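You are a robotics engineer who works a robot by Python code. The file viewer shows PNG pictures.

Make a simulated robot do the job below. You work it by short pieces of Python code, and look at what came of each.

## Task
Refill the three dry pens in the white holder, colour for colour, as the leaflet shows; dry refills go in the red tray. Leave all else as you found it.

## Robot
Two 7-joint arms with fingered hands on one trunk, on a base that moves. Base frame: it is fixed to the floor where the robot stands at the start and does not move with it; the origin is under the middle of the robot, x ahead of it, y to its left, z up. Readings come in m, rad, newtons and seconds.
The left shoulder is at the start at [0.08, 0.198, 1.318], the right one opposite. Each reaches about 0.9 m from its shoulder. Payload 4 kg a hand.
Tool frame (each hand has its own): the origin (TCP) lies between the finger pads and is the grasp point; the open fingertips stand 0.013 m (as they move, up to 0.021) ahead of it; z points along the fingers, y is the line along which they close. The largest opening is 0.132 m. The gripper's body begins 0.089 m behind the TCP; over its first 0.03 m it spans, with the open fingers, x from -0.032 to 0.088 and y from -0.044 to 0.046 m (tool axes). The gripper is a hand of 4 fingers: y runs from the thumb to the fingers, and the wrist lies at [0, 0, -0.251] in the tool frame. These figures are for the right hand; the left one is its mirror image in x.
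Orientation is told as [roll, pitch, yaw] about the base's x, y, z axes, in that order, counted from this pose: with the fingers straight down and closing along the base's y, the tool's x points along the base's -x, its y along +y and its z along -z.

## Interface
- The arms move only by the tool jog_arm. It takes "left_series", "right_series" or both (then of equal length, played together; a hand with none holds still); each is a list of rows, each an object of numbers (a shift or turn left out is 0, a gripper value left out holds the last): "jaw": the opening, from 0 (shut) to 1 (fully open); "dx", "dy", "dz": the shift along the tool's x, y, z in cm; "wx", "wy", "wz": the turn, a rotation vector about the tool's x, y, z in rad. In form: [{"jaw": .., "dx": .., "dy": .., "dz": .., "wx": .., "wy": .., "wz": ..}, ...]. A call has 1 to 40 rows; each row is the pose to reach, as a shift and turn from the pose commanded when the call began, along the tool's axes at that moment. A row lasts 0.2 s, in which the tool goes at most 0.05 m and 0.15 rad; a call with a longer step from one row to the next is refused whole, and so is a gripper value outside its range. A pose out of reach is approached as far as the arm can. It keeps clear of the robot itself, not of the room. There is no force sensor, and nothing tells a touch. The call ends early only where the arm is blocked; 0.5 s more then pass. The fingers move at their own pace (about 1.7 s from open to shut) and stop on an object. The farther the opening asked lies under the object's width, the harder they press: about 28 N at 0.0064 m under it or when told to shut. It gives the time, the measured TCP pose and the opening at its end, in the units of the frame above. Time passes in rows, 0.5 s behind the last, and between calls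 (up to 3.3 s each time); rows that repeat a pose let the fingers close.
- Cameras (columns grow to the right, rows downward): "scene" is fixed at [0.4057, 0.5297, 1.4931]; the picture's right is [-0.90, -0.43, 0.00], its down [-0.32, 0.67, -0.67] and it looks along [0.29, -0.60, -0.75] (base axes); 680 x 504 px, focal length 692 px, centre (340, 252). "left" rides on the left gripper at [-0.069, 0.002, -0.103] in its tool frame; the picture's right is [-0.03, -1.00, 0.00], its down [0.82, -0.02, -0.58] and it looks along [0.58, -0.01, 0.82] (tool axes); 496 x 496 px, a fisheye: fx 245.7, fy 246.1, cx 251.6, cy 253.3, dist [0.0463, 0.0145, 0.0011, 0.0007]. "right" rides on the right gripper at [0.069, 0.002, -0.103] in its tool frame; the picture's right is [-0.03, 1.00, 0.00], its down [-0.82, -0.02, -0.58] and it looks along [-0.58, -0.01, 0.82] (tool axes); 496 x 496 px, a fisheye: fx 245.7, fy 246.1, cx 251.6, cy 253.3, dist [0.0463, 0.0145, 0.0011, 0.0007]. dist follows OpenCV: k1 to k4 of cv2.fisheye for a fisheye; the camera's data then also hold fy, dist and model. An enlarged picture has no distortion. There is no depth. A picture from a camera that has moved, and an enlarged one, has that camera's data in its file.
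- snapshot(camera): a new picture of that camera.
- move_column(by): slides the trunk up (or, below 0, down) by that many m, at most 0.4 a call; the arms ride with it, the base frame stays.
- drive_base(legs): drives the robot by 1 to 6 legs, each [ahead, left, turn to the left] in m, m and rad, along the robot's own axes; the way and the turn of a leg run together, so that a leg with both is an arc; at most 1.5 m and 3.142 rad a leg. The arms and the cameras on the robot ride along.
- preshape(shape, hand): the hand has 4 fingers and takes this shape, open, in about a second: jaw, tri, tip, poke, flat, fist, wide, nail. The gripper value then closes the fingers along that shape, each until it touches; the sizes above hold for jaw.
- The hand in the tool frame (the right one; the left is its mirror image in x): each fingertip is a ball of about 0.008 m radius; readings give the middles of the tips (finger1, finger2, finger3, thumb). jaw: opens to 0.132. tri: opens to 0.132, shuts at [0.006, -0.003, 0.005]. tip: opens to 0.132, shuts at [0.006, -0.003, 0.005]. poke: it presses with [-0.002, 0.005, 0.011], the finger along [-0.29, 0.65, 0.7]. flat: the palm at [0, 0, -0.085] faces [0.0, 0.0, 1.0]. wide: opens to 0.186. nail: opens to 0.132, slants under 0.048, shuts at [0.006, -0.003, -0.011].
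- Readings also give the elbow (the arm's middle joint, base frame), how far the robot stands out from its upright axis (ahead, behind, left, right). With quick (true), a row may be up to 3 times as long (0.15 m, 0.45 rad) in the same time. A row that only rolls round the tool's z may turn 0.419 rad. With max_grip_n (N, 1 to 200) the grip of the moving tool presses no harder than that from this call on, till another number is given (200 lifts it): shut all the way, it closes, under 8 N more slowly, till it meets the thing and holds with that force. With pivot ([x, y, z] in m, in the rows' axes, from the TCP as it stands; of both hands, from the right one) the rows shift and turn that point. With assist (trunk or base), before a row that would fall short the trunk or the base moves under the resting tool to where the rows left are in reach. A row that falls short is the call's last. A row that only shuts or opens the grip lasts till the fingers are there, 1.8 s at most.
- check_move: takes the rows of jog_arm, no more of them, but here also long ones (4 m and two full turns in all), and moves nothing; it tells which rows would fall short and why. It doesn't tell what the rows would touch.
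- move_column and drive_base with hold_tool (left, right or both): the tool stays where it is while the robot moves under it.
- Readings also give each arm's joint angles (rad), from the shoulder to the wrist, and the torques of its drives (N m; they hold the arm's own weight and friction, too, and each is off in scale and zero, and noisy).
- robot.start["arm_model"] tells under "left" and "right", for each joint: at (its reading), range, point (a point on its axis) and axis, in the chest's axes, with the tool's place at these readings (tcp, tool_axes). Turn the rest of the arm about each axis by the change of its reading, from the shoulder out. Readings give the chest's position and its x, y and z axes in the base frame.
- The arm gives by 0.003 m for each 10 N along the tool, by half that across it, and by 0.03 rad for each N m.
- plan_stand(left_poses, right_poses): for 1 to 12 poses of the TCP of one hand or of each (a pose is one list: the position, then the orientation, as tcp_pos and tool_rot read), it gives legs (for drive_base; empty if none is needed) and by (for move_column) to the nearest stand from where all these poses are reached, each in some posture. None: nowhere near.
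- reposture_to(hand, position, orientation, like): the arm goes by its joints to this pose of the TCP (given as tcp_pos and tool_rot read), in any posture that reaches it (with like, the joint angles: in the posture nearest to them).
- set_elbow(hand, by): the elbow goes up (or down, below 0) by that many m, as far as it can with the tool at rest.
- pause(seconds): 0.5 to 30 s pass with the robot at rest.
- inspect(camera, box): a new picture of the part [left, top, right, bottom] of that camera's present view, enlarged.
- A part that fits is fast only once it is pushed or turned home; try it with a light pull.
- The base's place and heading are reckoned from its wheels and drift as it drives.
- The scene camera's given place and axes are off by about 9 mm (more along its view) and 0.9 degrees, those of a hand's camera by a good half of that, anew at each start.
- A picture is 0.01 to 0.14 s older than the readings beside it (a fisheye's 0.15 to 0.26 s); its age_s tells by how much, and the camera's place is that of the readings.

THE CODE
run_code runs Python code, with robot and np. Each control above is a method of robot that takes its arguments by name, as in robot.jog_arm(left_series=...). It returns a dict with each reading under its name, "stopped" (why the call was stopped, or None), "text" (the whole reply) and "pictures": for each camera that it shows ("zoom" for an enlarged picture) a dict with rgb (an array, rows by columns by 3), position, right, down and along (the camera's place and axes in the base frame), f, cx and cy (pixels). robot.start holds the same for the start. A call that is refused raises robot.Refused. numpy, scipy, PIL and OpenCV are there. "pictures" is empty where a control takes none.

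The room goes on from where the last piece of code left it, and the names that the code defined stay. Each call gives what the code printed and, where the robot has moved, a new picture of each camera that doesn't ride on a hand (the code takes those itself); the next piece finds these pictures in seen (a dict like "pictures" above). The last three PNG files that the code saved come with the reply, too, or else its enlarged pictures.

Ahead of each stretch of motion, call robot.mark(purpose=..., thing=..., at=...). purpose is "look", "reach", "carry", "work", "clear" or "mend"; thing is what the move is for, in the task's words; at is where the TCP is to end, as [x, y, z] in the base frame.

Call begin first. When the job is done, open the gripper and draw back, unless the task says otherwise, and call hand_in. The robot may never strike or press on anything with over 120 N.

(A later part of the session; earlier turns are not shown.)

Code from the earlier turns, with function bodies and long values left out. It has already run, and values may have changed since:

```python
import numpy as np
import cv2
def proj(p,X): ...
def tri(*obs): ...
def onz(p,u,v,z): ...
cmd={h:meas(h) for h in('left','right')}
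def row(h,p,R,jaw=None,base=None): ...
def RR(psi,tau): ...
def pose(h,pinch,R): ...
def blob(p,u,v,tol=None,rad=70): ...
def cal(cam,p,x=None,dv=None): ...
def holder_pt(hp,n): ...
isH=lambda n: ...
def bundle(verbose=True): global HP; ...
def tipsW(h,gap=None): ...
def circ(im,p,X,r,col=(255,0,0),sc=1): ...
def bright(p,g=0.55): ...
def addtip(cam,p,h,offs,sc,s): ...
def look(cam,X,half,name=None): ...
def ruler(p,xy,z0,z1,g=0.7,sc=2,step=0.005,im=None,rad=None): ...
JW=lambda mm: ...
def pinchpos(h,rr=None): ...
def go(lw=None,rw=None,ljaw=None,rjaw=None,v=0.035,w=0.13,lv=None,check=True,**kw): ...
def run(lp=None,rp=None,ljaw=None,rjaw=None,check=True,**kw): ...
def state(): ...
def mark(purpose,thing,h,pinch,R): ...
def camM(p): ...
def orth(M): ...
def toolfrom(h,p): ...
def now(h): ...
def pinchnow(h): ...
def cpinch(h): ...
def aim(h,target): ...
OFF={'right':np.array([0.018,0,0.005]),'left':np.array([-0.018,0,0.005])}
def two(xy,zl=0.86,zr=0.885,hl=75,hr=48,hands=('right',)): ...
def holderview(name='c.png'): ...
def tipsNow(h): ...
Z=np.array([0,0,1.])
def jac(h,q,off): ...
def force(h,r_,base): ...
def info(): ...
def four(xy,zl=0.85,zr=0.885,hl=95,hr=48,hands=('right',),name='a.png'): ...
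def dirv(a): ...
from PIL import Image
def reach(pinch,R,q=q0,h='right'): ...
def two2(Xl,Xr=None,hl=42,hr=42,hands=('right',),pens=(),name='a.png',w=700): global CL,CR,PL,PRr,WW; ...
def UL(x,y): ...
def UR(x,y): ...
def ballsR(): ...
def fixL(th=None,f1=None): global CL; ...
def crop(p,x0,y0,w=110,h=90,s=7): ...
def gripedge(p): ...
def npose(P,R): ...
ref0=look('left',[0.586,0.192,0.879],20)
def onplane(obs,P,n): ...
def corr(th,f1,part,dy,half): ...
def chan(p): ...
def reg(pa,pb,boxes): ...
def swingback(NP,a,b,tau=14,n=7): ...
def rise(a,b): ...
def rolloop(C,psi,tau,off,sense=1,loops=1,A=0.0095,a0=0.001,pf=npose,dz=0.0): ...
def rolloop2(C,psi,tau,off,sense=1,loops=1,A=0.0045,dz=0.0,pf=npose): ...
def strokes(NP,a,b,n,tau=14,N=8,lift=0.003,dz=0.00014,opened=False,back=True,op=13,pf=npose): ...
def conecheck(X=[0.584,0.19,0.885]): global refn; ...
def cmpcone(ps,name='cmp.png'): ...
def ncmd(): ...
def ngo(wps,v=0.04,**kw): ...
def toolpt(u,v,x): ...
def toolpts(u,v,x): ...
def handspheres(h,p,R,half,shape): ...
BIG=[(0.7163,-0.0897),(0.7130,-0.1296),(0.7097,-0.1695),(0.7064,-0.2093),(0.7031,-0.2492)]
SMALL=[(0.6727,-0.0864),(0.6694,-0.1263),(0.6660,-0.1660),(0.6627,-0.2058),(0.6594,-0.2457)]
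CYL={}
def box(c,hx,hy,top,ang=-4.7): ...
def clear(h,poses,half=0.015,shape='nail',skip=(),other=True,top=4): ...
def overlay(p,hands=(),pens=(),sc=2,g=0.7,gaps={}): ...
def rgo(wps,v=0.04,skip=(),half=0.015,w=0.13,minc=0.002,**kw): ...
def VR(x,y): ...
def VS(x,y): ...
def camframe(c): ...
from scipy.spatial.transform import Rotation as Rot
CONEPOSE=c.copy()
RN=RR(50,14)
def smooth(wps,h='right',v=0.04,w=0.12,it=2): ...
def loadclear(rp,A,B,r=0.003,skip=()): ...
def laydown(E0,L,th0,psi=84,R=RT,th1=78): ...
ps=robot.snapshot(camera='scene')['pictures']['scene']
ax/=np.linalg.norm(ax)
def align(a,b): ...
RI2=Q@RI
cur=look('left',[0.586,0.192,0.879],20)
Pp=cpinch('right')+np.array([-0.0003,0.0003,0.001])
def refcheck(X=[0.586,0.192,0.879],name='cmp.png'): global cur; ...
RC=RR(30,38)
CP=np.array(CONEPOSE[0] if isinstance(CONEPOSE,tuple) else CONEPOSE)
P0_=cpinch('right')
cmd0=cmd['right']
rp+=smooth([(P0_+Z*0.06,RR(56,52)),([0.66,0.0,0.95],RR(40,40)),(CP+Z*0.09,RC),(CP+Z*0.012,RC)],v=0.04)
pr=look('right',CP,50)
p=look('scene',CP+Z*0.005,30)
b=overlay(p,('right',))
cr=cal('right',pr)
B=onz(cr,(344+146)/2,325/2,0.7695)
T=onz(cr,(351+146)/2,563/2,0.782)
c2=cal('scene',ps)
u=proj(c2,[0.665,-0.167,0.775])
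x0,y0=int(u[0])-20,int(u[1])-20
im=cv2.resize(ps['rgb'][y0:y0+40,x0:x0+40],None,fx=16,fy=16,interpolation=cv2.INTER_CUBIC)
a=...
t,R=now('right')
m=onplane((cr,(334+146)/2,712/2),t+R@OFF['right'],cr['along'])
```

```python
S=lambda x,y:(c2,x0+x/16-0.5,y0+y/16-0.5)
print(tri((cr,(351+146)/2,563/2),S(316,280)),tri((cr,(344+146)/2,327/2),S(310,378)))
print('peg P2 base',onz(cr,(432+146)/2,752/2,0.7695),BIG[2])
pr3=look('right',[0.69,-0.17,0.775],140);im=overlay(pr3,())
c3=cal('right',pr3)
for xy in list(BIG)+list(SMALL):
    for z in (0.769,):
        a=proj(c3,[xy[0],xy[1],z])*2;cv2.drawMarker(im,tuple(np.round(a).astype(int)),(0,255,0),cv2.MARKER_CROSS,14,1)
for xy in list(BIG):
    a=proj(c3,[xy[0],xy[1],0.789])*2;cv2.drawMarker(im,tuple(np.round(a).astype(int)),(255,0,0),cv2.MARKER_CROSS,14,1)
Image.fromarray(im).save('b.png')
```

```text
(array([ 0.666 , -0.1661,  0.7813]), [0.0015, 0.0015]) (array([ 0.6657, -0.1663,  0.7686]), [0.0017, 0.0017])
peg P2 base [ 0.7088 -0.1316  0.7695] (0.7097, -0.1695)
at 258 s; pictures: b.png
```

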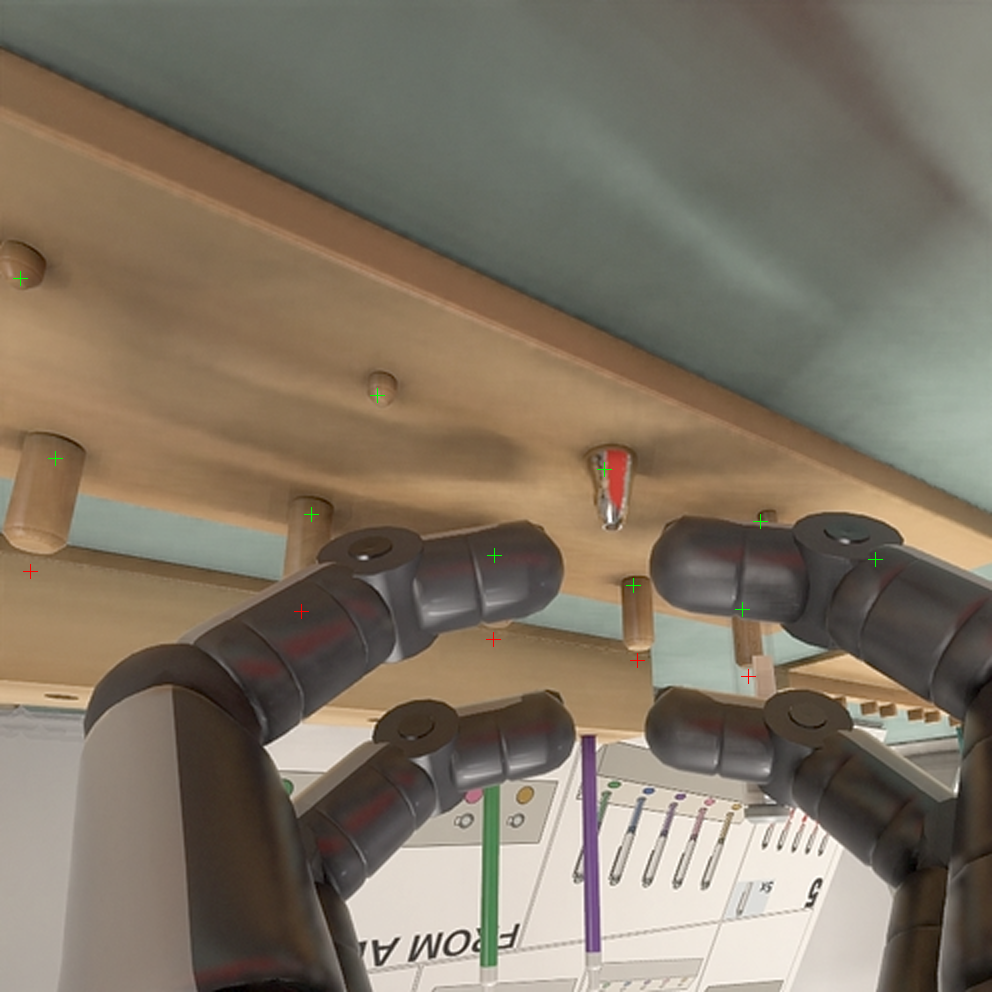

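```python
G=cpinch('right')+dirv(30)*0.0006+dirv(120)*0.0006-Z*0.0118
run(None,[pose('right',G+Z*0.005,RC),pose('right',G,RC),pose('right',G,RC),pose('right',G,RC)],rjaw=[JW(14),JW(14),JW(14),0],max_grip_n=1.5)
info()
pr=look('right',G,40);a=overlay(pr,('right',))
mark('carry','orange pen cone back onto its barrel','right',[0.586,0.193,0.89],RR(58,38))
run(None,[pose('right',G+Z*z,RC) for z in (0.003,0.009,0.018)],rjaw=0)
pr=look('right',pinchnow('right'),40);b=overlay(pr,('right',))
Image.fromarray(np.hstack([a[:,146:846],b[:,146:846]])).save('a.png')
```

```text
left t 259.8 pinch [0.5564 0.1947 0.8141] err [-4.  -0.5  0.7] [-0.001 -0.004 -0.002] gap 0.0 tips y [0.0058, 0.0063, -0.0074, -0.0033]
right t 259.8 pinch [ 0.6657 -0.1652  0.7786] err [ 0.2 -0.6  0.8] [-0.004 -0.004 -0.004] gap 0.0009 tips y [0.0091, 0.0072, -0.0062, -0.0094]
tips [ 5.8  6.3  6.3  5.2 -7.4  6.5 -3.3  4.3] [  9.1 -11.4   7.2 -11.3  -6.2 -11.1  -9.4 -11.1]
F L [ 3.7 -1.  -1.1] R [ 1.2  1.5 -3.5]
[0.5575 0.1943 0.815 ] [ 0.6656 -0.164   0.7788]
left t 260.9 pinch [0.5564 0.1947 0.8141] err [-4.  -0.5  0.7] [-0.001 -0.004 -0.002] gap 0.0 tips y [0.0058, 0.0063, -0.0074, -0.0033]
right t 260.9 pinch [ 0.6659 -0.1638  0.7965] err [0.4 0.8 0.7] [-0.003 -0.004 -0.003] gap 0.0005 tips y [0.0088, 0.0072, -0.0062, -0.0094]
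at 261 s; pictures: scene, a.png
```

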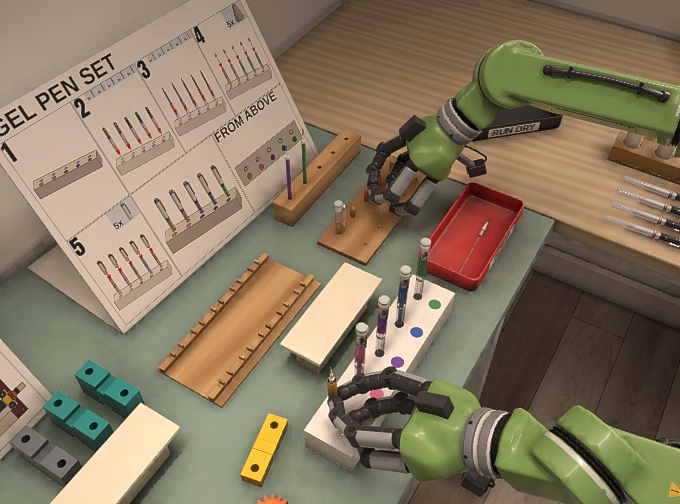

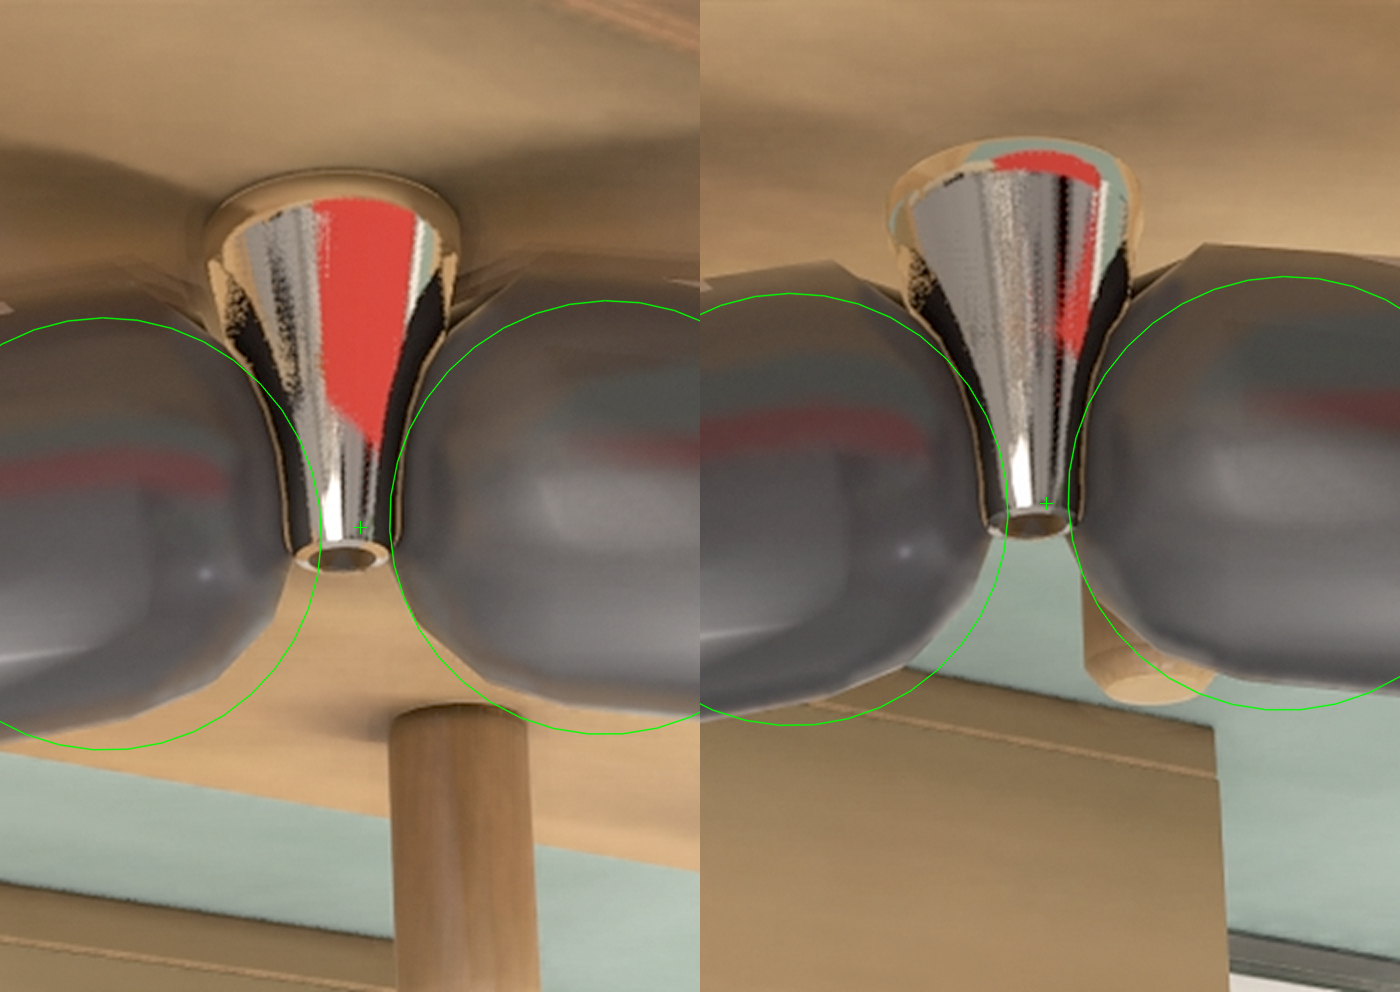

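```python
RC2=align(Z,ax)@RR(58,38)
tgt=np.array([0.5865,0.1935,0.9105])
rp=smooth([(G+Z*0.13+[-0.01,0.02,0],RR(35,38)),([0.635,0.12,0.95],RR(50,38)),(tgt+Z*0.03,RC2),(tgt,RC2)],v=0.035)
print(len(rp),clear('right',rp,0.009,skip=('orange','S2')))
run(None,rp,rjaw=0)
two2([0.586,0.1935,0.895],hl=42,hr=45,hands=(),name='a.png')
```

```text
15 other hand 29(workF1,row 14); pink 31(workT1,row 14); P3 33(workT0,row 0); board 33(workFnail,row 0)
left t 264.8 pinch [0.5564 0.1951 0.8141] err [-4.  -0.1  0.7] [-0.002 -0.004 -0.002] gap 0.0 tips y [0.0058, 0.0071, -0.0074, -0.0033]
right t 264.8 pinch [0.5871 0.1938 0.9107] err [0.6 0.3 0.1] [-0.001  0.001  0.   ] gap 0.0005 tips y [0.0082, 0.0072, -0.0062, -0.0094]
at 265 s; pictures: scene, a.png
```

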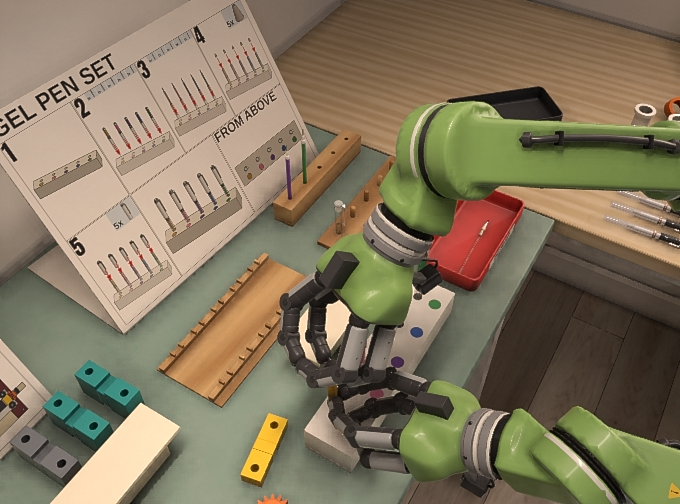

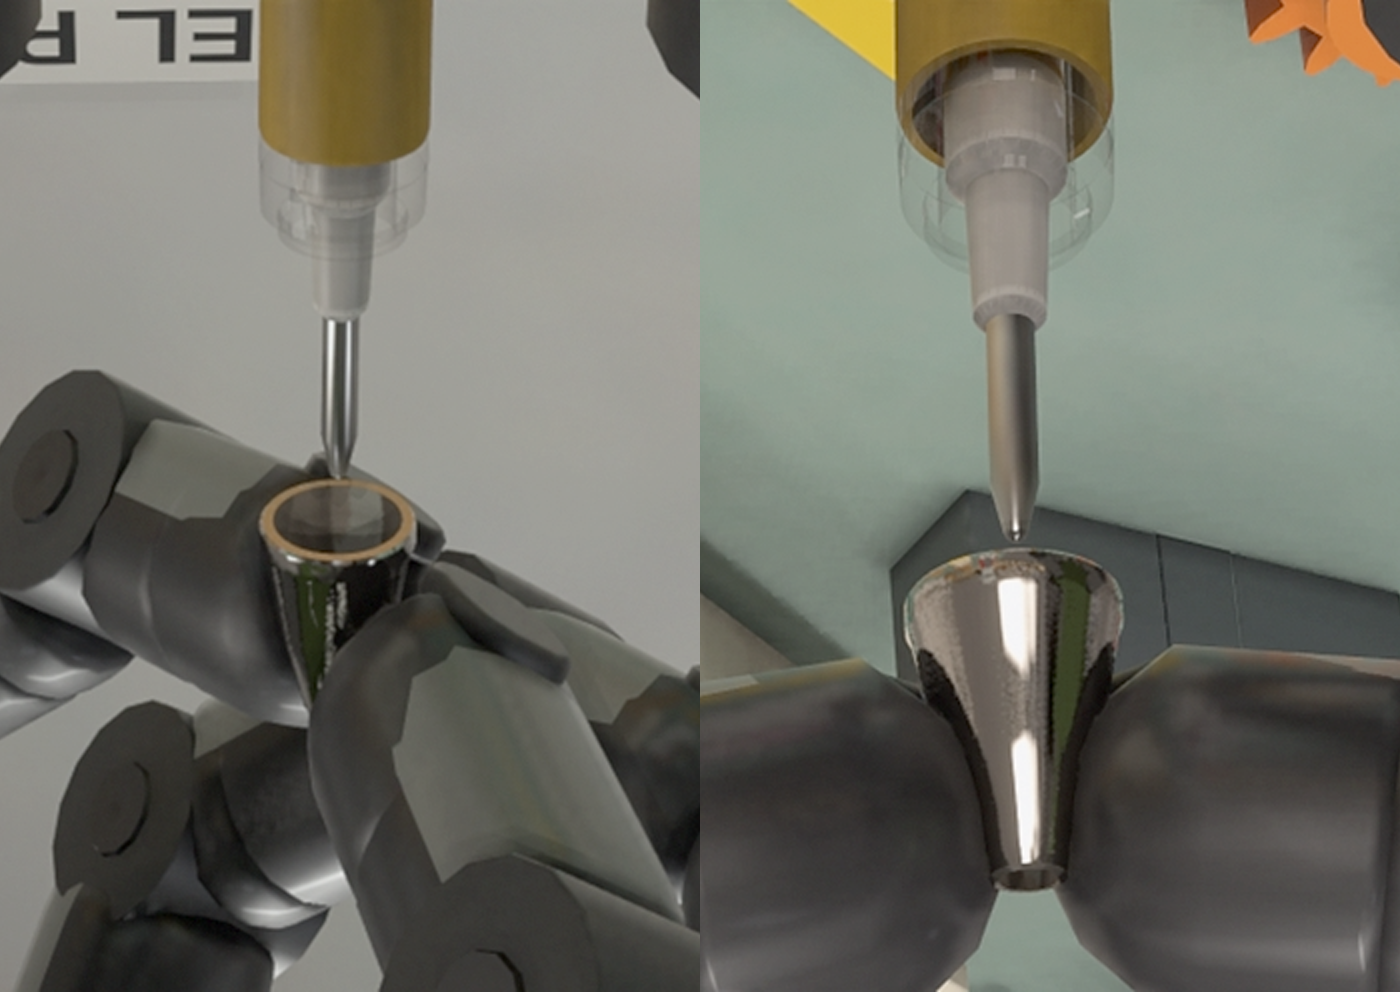

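```python
Cm,r1=tri(UL(338,521),UR(1014,612));Tp,r2=tri(UL(340,482),UR(1016,540));Sp,r3=tri(UL(343,229),UR(1008,212));O,r4=tri(UL(345,130),UR(1004,105))
print(Cm,r1,Tp,r2,Sp,r3,O,r4);print('axis',(Tp-O)/np.linalg.norm(Tp-O),'cone-pinch',Cm-pinchnow('right'))
d=Cm-Sp;lat=d-ax*(d@ax);print(d*1000,lat*1000)
Pc=cpinch('right')-lat-ax*(d@ax-0.002)
go(None,[(Pc,RC2)],rjaw=0,v=0.005)
two2([0.586,0.1935,0.882],hl=32,hr=35,hands=(),name='a.png')
```

```text
[0.5874 0.1928 0.8996] [0.0001, 0.0001] [0.5868 0.1928 0.8964] [0.0002, 0.0002] [0.5856 0.1927 0.8795] [0.0003, 0.0003] [0.5855 0.1928 0.8733] [0.0002, 0.0002]
axis [ 0.0561 -0.0013  0.9984] cone-pinch [-0.0001 -0.0009 -0.0121]
[ 1.7699  0.1158 20.0647] [ 0.7446  0.0354 -0.0381]
left t 266.0 pinch [0.5564 0.195  0.8141] err [-4.  -0.2  0.7] [-0.002 -0.004 -0.002] gap 0.0 tips y [0.0058, 0.0071, -0.0063, -0.0033]
right t 266.0 pinch [0.5848 0.1945 0.8928] err [-0.   1.1  0.3] [-0.001  0.001  0.   ] gap 0.0004 tips y [0.0088, 0.0072, -0.0062, -0.0094]
at 266 s; pictures: scene, a.png
```

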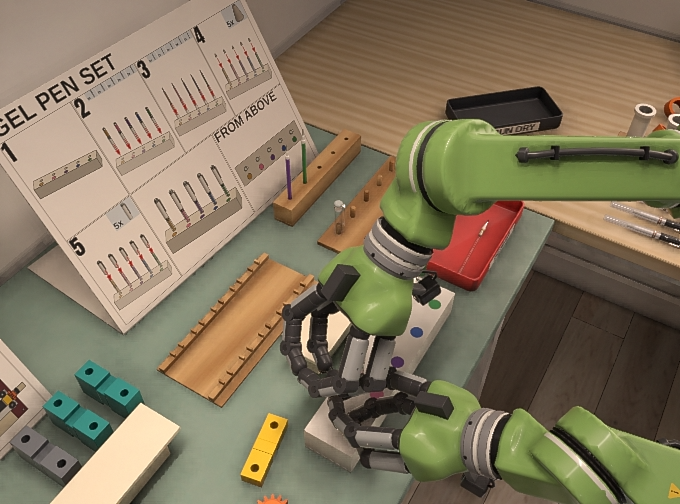

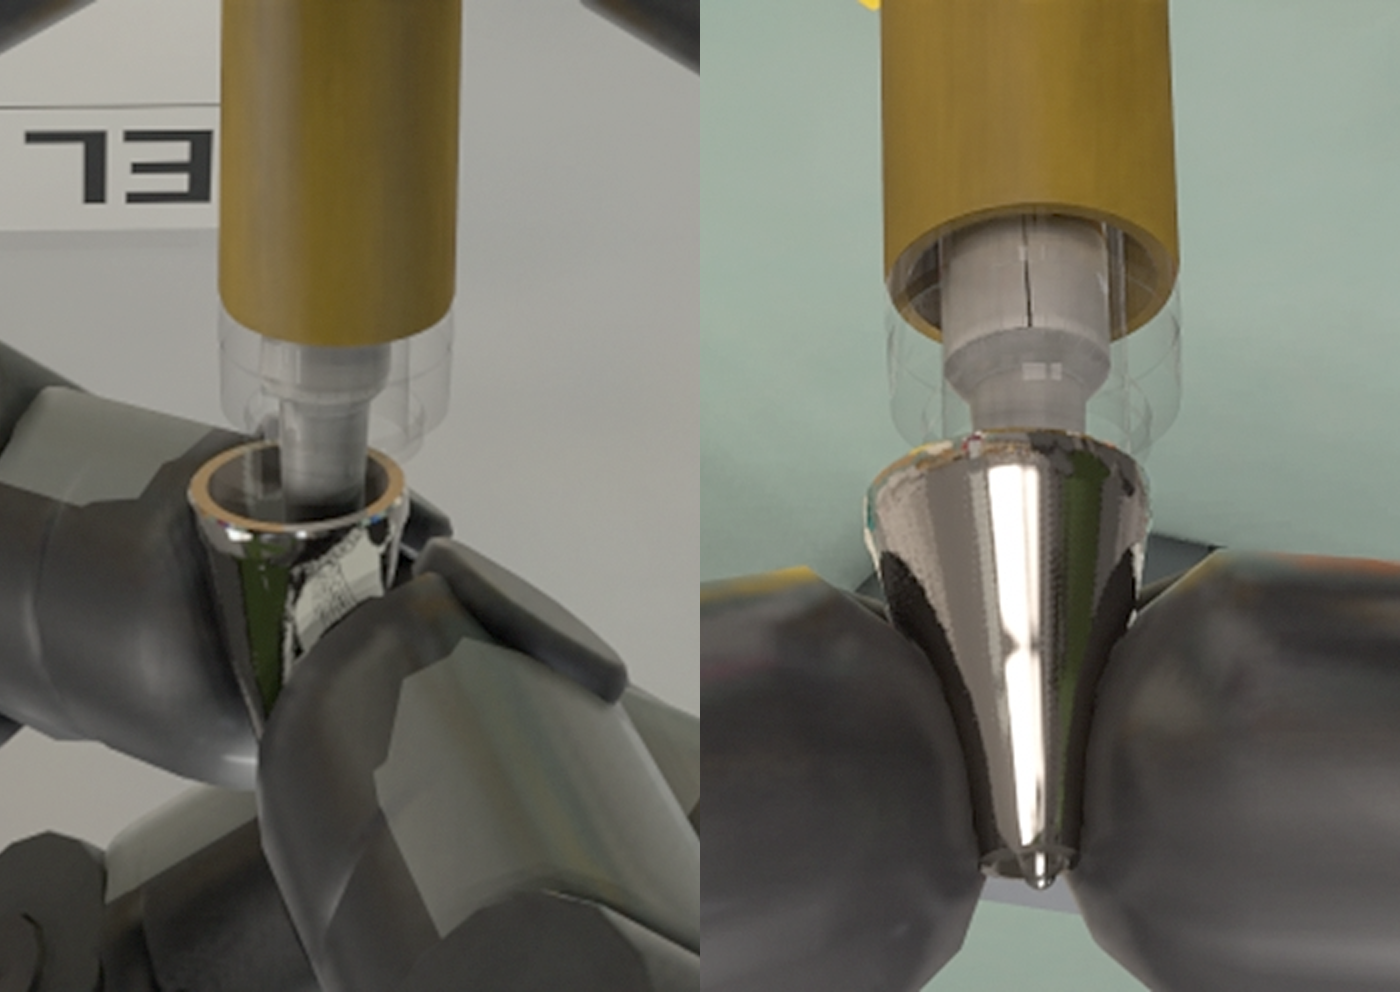

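```python
Cm,r1=tri(UL(298,484),UR(1008,508));Sp,r3=tri(UL(336,428),UR(1036,420));O,r4=tri(UL(337,296),UR(1031,273))
d=Cm-Sp;lat=d-ax*(d@ax);print(Cm,Sp,O,d*1000,lat*1000,r1,r3)
Pc=cpinch('right')-lat
run(None,[pose('right',Pc-ax*z,RC2) for z in (0,0.001,0.0025)],rjaw=0)
two2([0.586,0.1935,0.882],hl=32,hr=35,hands=(),name='a.png');info()
```

```text
[0.5862 0.1912 0.8827] [0.5854 0.1927 0.8793] [0.5852 0.1927 0.8734] [ 0.7964 -1.4624  3.3387] [ 0.6248 -1.4759 -0.026 ] [0.0003, 0.0003] [0.0001, 0.0001]
left t 267.0 pinch [0.5564 0.1951 0.8141] err [-4.  -0.1  0.7] [-0.002 -0.003  0.001] gap 0.0 tips y [0.0058, 0.0071, -0.0063, -0.0033]
right t 267.0 pinch [0.5849 0.1956 0.8917] err [0.8 0.8 1.8] [0.    0.001 0.   ] gap 0.0005 tips y [0.0073, 0.0072, -0.0062, -0.0094]
tips [ 5.8  6.3  7.1  6.5 -6.3  5.4 -3.3  4.3] [  7.3 -10.4   7.2 -11.3  -6.2 -11.1  -9.4 -11.1]
F L [ 4.7 -0.1 -2.7] R [ 0.5  1.9 -3.9]
[0.5575 0.1946 0.815 ] [0.5857 0.1951 0.8909]
at 267 s; pictures: scene, a.png
```

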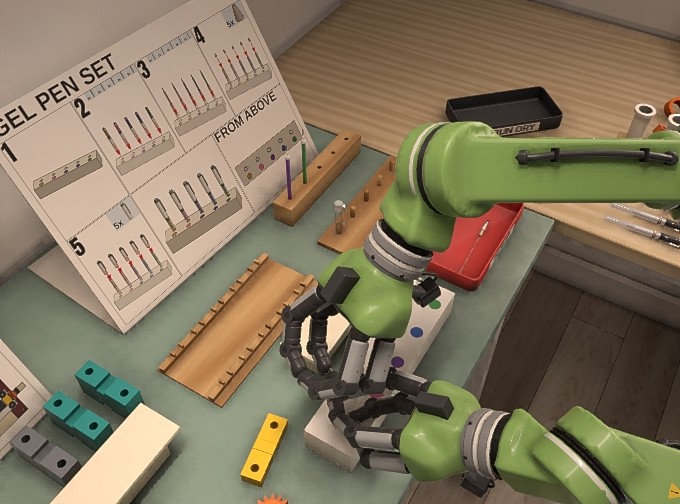

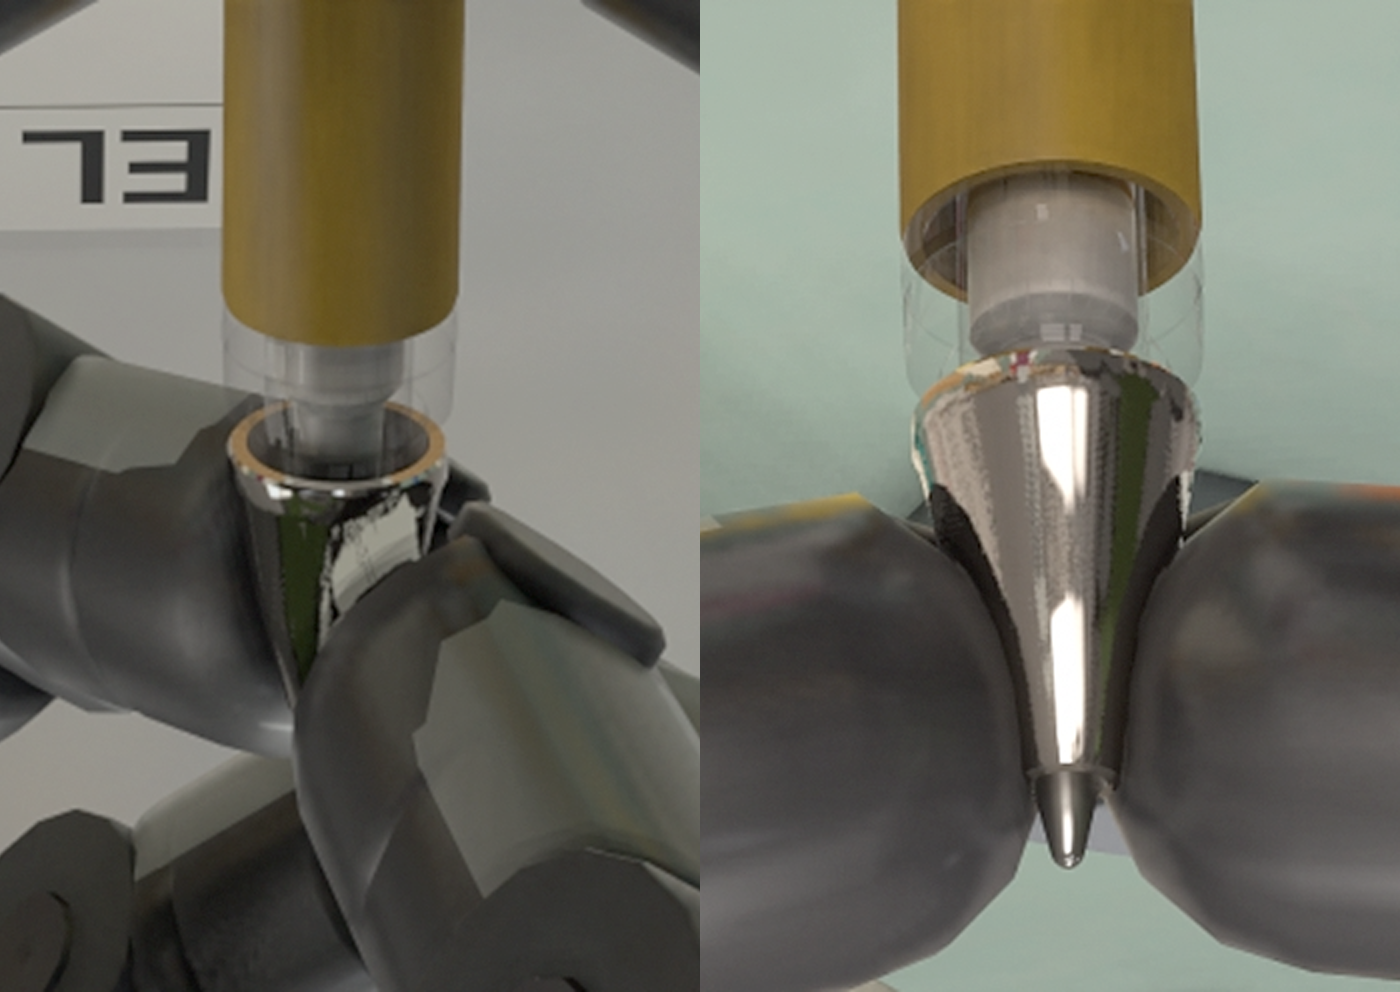

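```python
refn=look('left',[0.586,0.192,0.879],20);cmpcone([ref0,refn]);r_a=refn
Pc=cpinch('right')
Q=align(Z,ax)
mark('work','orange pen cone: screw on','right',Pc,Q@RR(33,38))
axisP=np.array([0.5848,0.1945,Pc[2]])
rp=[pose('right',Pc+(axisP-Pc)*u-ax*0.0008*u,Q@RR(58-25*u,38)) for u in (0.25,0.5,0.75,1)]
print(clear('right',rp,0.009,skip=('orange',)))
run(None,rp,rjaw=0,max_grip_n=3)
two2([0.586,0.1935,0.882],hl=32,hr=35,hands=(),name='a.png');info()
refn=look('left',[0.586,0.192,0.879],20);cmpcone([ref0,r_a,refn])
```

```text
[33.04, 34.07] rise 0.01
[52.95, 52.56] rise 1.89
pink 5(workT1,row 3); pink clip 13(workT1,row 3); other hand 19(workF0,row 3); purple 38(workT2,row 3)
left t 268.2 pinch [0.5564 0.1952 0.8141] err [-4.  -0.   0.7] [-0.001 -0.003  0.001] gap 0.0 tips y [0.0058, 0.0071, -0.0084, -0.0033]
right t 268.2 pinch [0.5856 0.1953 0.8909] err [0.9 0.8 1.7] [-0.001  0.001 -0.002] gap 0.001 tips y [0.0079, 0.0072, -0.0065, -0.0097]
tips [ 5.8  6.3  7.1  6.5 -8.4  5.9 -3.3  4.3] [  7.9 -10.5   7.2 -11.3  -6.5 -12.2  -9.7 -10.6]
F L [ 3.4 -0.4 -1.7] R [-2.7  0.9 -4.1]
[0.5575 0.1948 0.815 ] [0.5858 0.1954 0.8915]
[33.04, 34.07] rise 0.01
[52.95, 52.56] rise 1.89
[52.71, 53.0] rise 1.9
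at 268 s; pictures: scene, a.png
```

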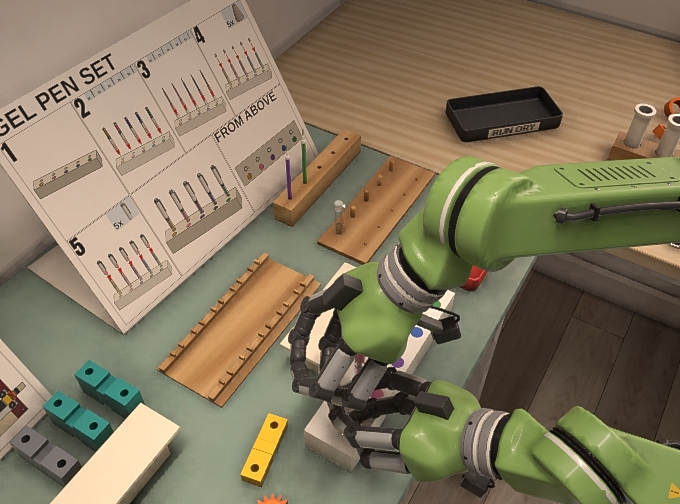

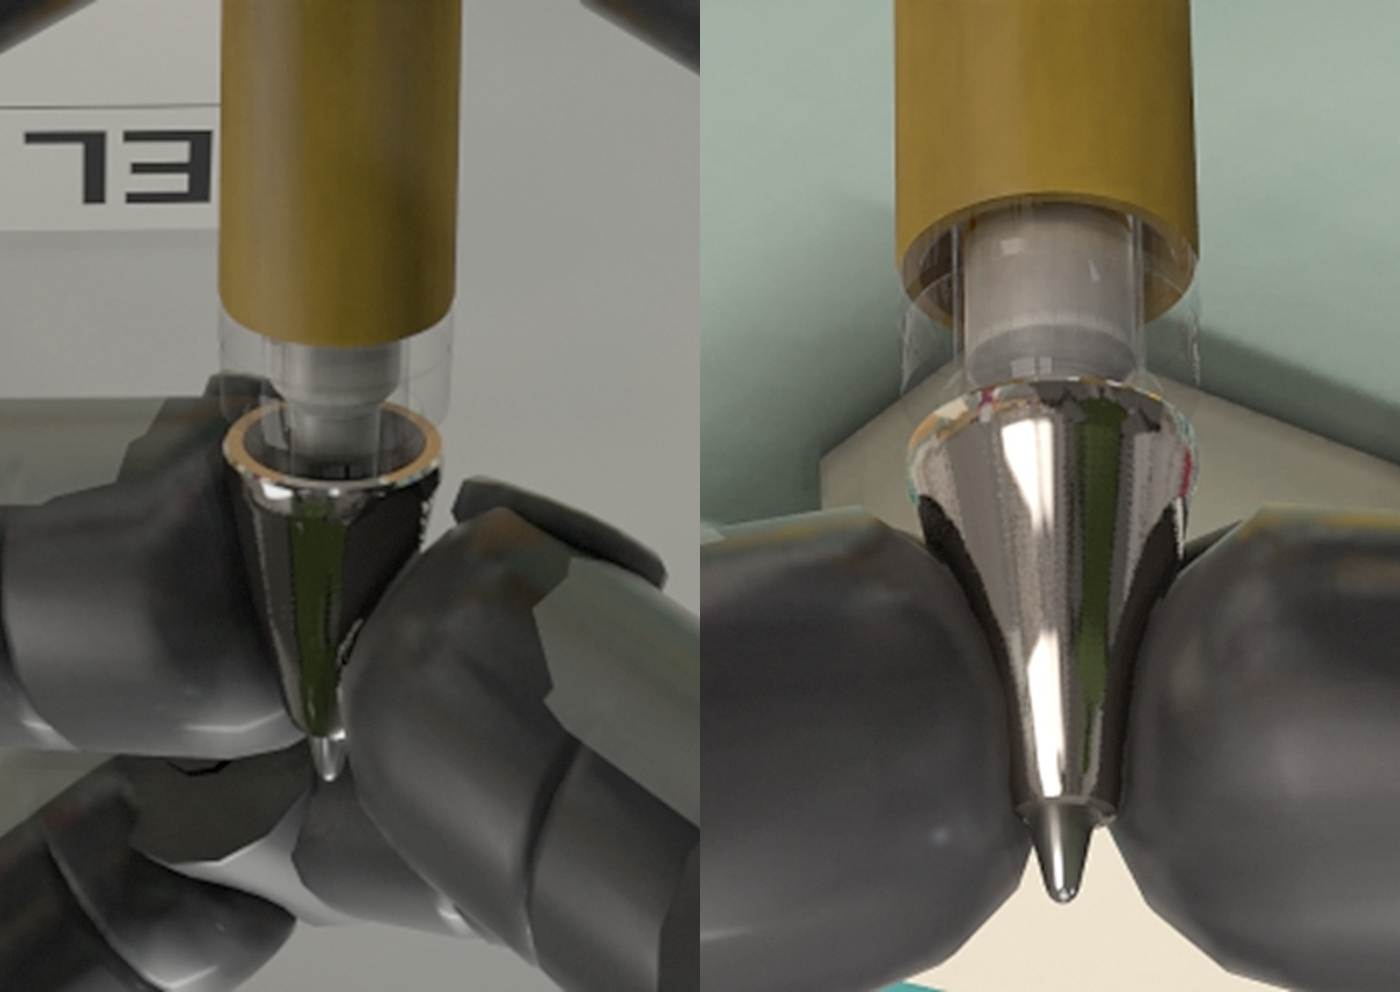

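```python
NP=np.array([0.5856,0.1926,0.8826])
n0=ncmd();R0=cmd['right'][1]
rp=[cmd['right']]
R9=RR(94,14);rv=Rot.from_matrix(R0.T@R9).as_rotvec()
for i in range(1,10):
    u=i/9;Ri=RR(33+61*u,38-24*u) if i>1 else R0@Rot.from_rotvec(rv*u).as_matrix()
    rp.append(npose(n0+(NP-n0)*u,Ri))
print(clear('right',rp[1:],0.0145,skip=('orange',)))
robot.mark(purpose='reach',thing='orange pen cone: grip anew to turn on',at=list(map(float,rp[-1][0])))
run(None,rp,rjaw=JW(13))
robot.mark(purpose='work',thing='orange pen cone: screw on',at=list(map(float,npose(NP,RR(26,14))[0])))
NP=strokes(NP,94,26,1,N=8,lift=0,dz=-0.00014,opened=True,back=False)
conecheck()
```

```text
other hand -5(workF2,row 1); blue -3(cam,row 2); purple clip -1(cam,row 2); pink -1(workF1,row 8)
CHECK FAILED right hand would fall short: row 9, 10 (row 9: joint 7 at its end (1 is at the shoulder); short by 0.002 m and 0.105 rad; the last pose is in reach with the trunk moved by -0.15 m; with assist the robot looks for a place from which the rows are in reach)
right fingertips at the last pose, as now bent (base frame): [[0.583, 0.183, 0.888], [0.567, 0.201, 0.914], [0.578, 0.208, 0.916], [0.597, 0.194, 0.889]]
Traceback (most recent call last):
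  File "code191", line 11, in <module>
    run(None,rp,rjaw=JW(13))
    ~~~^^^^^^^^^^^^^^^^^^^^^
  File "code29", line 21, in run
    print('CHECK FAILED',t);raise RuntimeError('check')
                            ^^^^^^^^^^^^^^^^^^^^^^^^^^^
RuntimeError: check
at 268 s; pictures: scene
```

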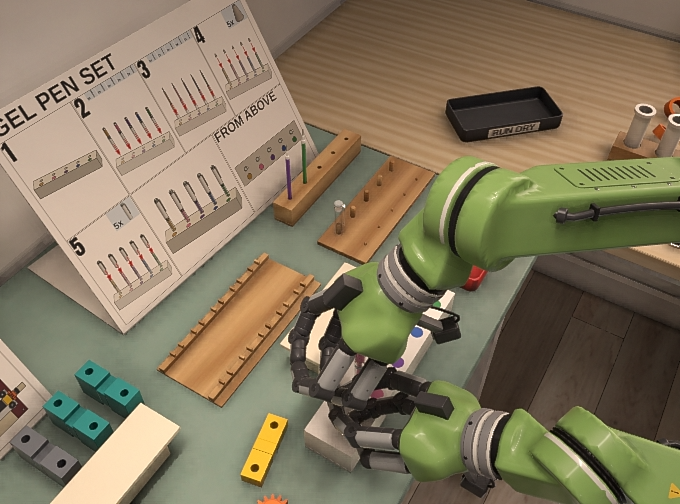

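```python
import types,dis
used={}
for k,f in list(globals().items()):
    if isinstance(f,types.FunctionType) and f.__globals__ is globals():
        def names(co):
            s={i.argval for i in dis.get_instructions(co) if i.opname=='LOAD_GLOBAL'}
            for c in co.co_consts:
                if isinstance(c,types.CodeType): s|=names(c)
            return s
        for n in names(f.__code__):
            if n in globals() and not isinstance(globals()[n],(types.FunctionType,types.ModuleType,type)): used.setdefault(n,[]).append(k)
print(used)
```

```text
{'robot': ['zoom', 'chk', 'play', 'tiles', 'repost', 'look', 'run', 'mark', 'now', 'swingback'], 'R0': ['rpy2R', 'R2rpy', 'RL'], 'last': ['meas', 'play', 'seqik', 'repost', 'tipsW', 'state', 'overlay', 'info', 'tipsNow', 'ballsR'], 'cmd': ['row', 'path', 'play', 'repost', 'state', 'cpinch', 'swingback', 'strokes', 'ncmd', 'clear', 'smooth'], 'c2': ['S'], 'y0': ['S'], 'x0': ['S'], 'AM': ['fk', 'ik'], 'LOG': ['play', 'repost'], 'R': ['toolpt', 'toolpts'], 'cr': ['toolpt', 'VR'], 't': ['toolpt', 'toolpts'], 'OFF': ['pose', 'pinchpos', 'pinchnow', 'overlay', 'cpinch', 'force'], 'chest': ['seqik', 'jl', 'jrows', 'reach'], 'zmin': ['cost'], 'qq': ['cost'], 'h': ['cost'], 'q0': ['cost'], 'OBS': ['ob', 'bundle'], 'CAL': ['cal', 'bundle'], 'HP': ['bundle', 'holderview'], 'TOOLOBS': ['bundle', 'addtip'], 'PT': ['bundle'], 'MOUNT': ['toolfrom'], 'BR': ['info'], 'BL': ['info'], 'PL': ['two2', 'fixL'], 'PRr': ['two2'], 'WW': ['UL', 'UR'], 'CL': ['UL', 'fixL'], 'CR': ['UR'], 'OFFN': ['npose', 'ncmd'], 'ringb': ['rise'], 'gripb': ['rise'], 'Z': ['rolloop', 'rolloop2', 'strokes', 'laydown'], 'refn': ['conecheck'], 'ref0': ['conecheck', 'refcheck'], 'cs': ['toolpts', 'VS'], 'BOX': ['clear', 'loadclear'], 'CYL': ['clear', 'loadclear'],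 'cur': ['refcheck']}
at 268 s; pictures: none, as the robot has not moved
```

```python
R0=np.diag([-1.,1.,-1.])
print(np.abs(RR(30,38)-RC).max(),np.abs(RR(50,14)-RN).max())
def rpy2R(rpy): return Rot.from_euler('xyz',rpy).as_matrix()@np.diag([-1.,1.,-1.])
print(np.abs(RR(30,38)-RC).max(),np.abs(RR(50,14)-RN).max())
n0=ncmd();Rs=cmd['right'][1];Qs=Rot.from_matrix(Rs@RR(33,38).T).as_rotvec()
rp=[cmd['right']]
for i in range(1,10):
    u=i/9;rp.append(npose(n0+(NP-n0)*u,Rot.from_rotvec(Qs*(1-u)).as_matrix()@RR(33+61*u,38-24*u)))
print(clear('right',rp[1:],0.0145,skip=('orange',)))
print(robot.check_move(right_series=[row('right',*x) for x in rp])['text'])
```

```text
0.0 0.0
0.0 0.0
pink 13(workT1,row 0); other hand 17(workF0,row 0); pink clip 20(workT1,row 0); purple 41(workT2,row 0)
every row is in reach
right fingertips at the last pose, as now bent (base frame): [[0.578, 0.19, 0.891], [0.577, 0.225, 0.9], [0.59, 0.226, 0.901], [0.596, 0.192, 0.89]]
at 268 s; pictures: scene
```

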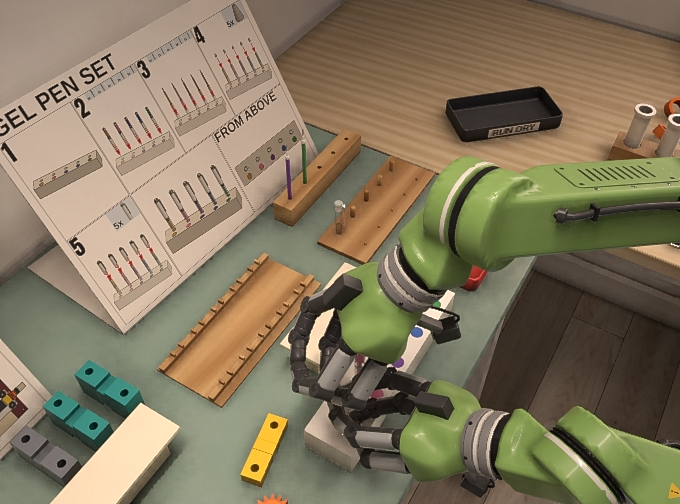

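```python
def safe(rp,half=0.0145,skip=(),minc=2,shape='nail'):
    c=clear('right',rp,half,shape=shape,skip=skip);print(len(rp),'rows;',c)
    if float(c.split('(')[0].split()[-1])<minc: raise RuntimeError('too close')
safe(rp[1:],skip=('orange',))
robot.mark(purpose='reach',thing='orange pen cone: grip anew to turn on',at=list(map(float,rp[-1][0])))
run(None,rp,rjaw=JW(13))
robot.mark(purpose='work',thing='orange pen cone: screw on',at=list(map(float,npose(NP,RR(26,14))[0])))
NP=strokes(NP,94,26,1,N=8,lift=0,dz=-0.00014,opened=True,back=False)
conecheck()
```

```text
9 rows; pink 13(workT1,row 0); other hand 17(workF0,row 0); pink clip 20(workT1,row 0); purple 41(workT2,row 0)
left t 271.6 pinch [0.5565 0.1953 0.8141] err [-3.9  0.1  0.7] [-0.001 -0.003  0.001] gap 0.0 tips y [0.0058, 0.0071, -0.0084, -0.0033]
right t 271.6 pinch [0.5858 0.1904 0.8891] err [-0.1 -0.1 -1.7] [-0.001  0.003  0.008] gap 0.0132 tips y [0.0142, 0.0137, -0.0134, -0.0148]
left t 274.5 pinch [0.5563 0.1952 0.8158] err [-4.1 -0.   2.4] [-0.002 -0.003  0.001] gap 0.0 tips y [0.0058, 0.0059, -0.0084, -0.0033]
right t 274.5 pinch [0.5833 0.1922 0.8913] err [-0.4  0.4  0.5] [-0.002  0.    -0.005] gap 0.0005 tips y [0.0106, 0.005, -0.0075, -0.0059]
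tips [ 5.8  6.3  5.9  4.5 -8.4  5.9 -3.3  4.3] [ 10.6 -11.2   5.  -11.6  -7.5 -12.   -5.9 -11.7]
F L [ 1.5 -1.6  0.1] R [ 4.  1. -1.]
[0.5569 0.1965 0.8142] [0.5836 0.1921 0.8931]
[33.04, 34.07] rise 0.01
[50.73, 49.74] rise 1.64
at 274 s; pictures: scene, a.png, cmp.png
```

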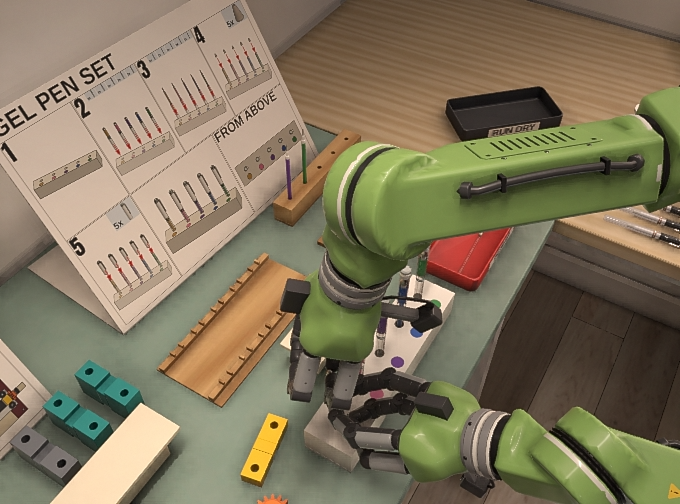

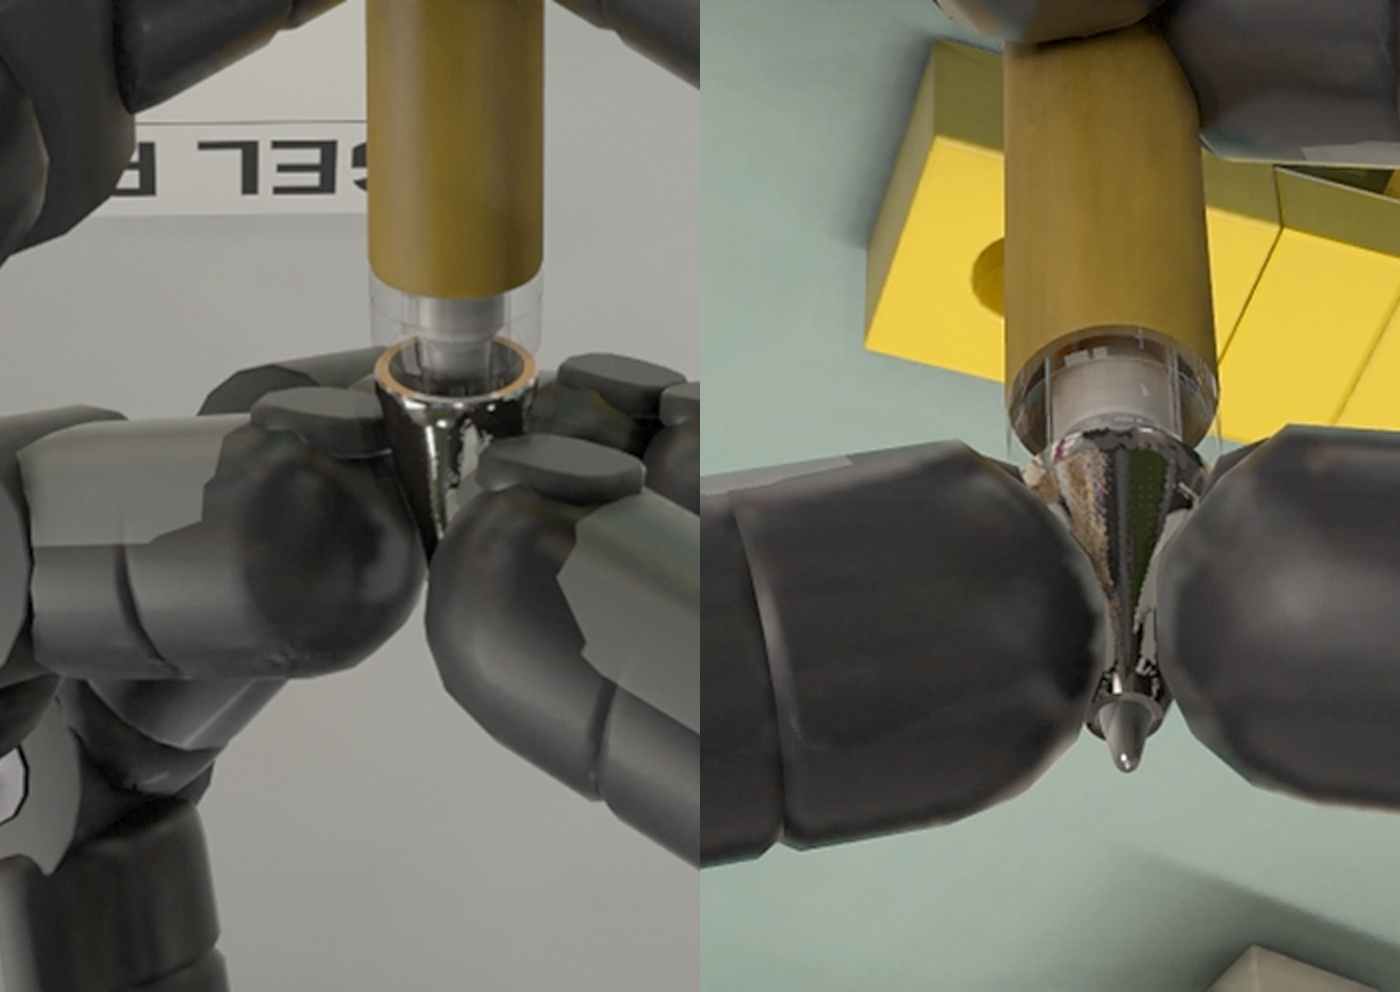

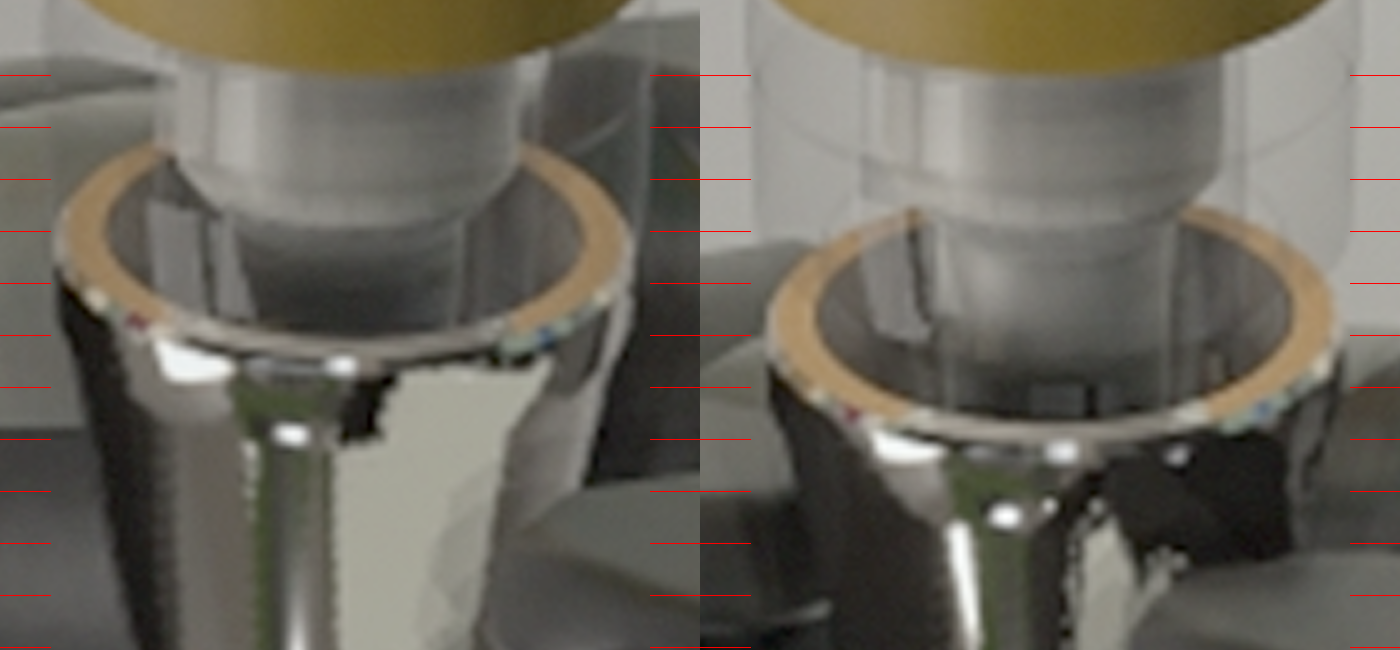

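```python
def risenow(X=[0.586,0.195,0.879]):
    global refn
    refn=look('left',X,20);p=refn
    xc,ye,w=gripedge(p)
    im=p['rgb'].astype(float);yel=(im[...,0]-im[...,2]);res=[]
    for a,b in((-60,-36),(34,58)):
        sub=yel[int(ye)+8:int(ye)+90,int(xc)+a:int(xc)+b].clip(16,None)-16
        yy,xx=np.mgrid[:sub.shape[0],:sub.shape[1]]
        res.append(float((sub*yy).sum()/sub.sum()+int(ye)+8-ye))
    return round((np.mean(res)-33.5)/10.2,2),np.round(res,1),xc
NP=NP+np.array([0,0.0004,-0.0004])
r0=1.64
for k in range(2):
    NP=strokes(NP,94,26,2,N=8,lift=0,dz=-0.00014)
    r,res,xc=risenow();print('rise',r,res,xc,NP)
    if r>r0-0.12: break
    r0=r
conecheck([0.584,0.193,0.885])
```

```text
left t 285.7 pinch [0.5564 0.1953 0.8158] err [-4.1  0.1  2.4] [-0.002 -0.005  0.002] gap 0.0 tips y [0.0058, 0.0059, -0.0084, -0.0033]
right t 285.7 pinch [0.5827 0.1924 0.8908] err [-1.   0.3  0.7] [-0.001  0.001  0.001] gap 0.0002 tips y [0.0112, 0.0057, -0.0053, -0.0074]
rise 1.3 [47.4 46.1] 265.0 [0.5856 0.193  0.8818]
left t 296.6 pinch [0.5563 0.1951 0.8158] err [-4.1 -0.1  2.4] [-0.001 -0.003  0.003] gap 0.0 tips y [0.0058, 0.0059, -0.0084, -0.0033]
right t 296.6 pinch [0.5839 0.1941 0.8895] err [ 0.2  1.9 -0.5] [-0.001  0.003 -0.004] gap 0.0008 tips y [0.0112, 0.0057, -0.0053, -0.0081]
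rise 0.95 [44.1 42.4] 257.0 [0.5856 0.193  0.8815]
tips [ 5.8  6.3  5.9  4.5 -8.4  5.9 -3.3  4.3] [ 11.2  -9.9   5.7 -12.1  -5.3 -12.8  -8.1 -12.1]
F L [ 3.6 -2.1 -1.8] R [ 5.3  0.6 -1.3]
[0.5569 0.1965 0.8143] [0.5819 0.1933 0.8902]
[33.04, 34.07] rise 0.01
[44.15, 42.46] rise 0.96
at 297 s; pictures: scene, a.png, cmp.png
```

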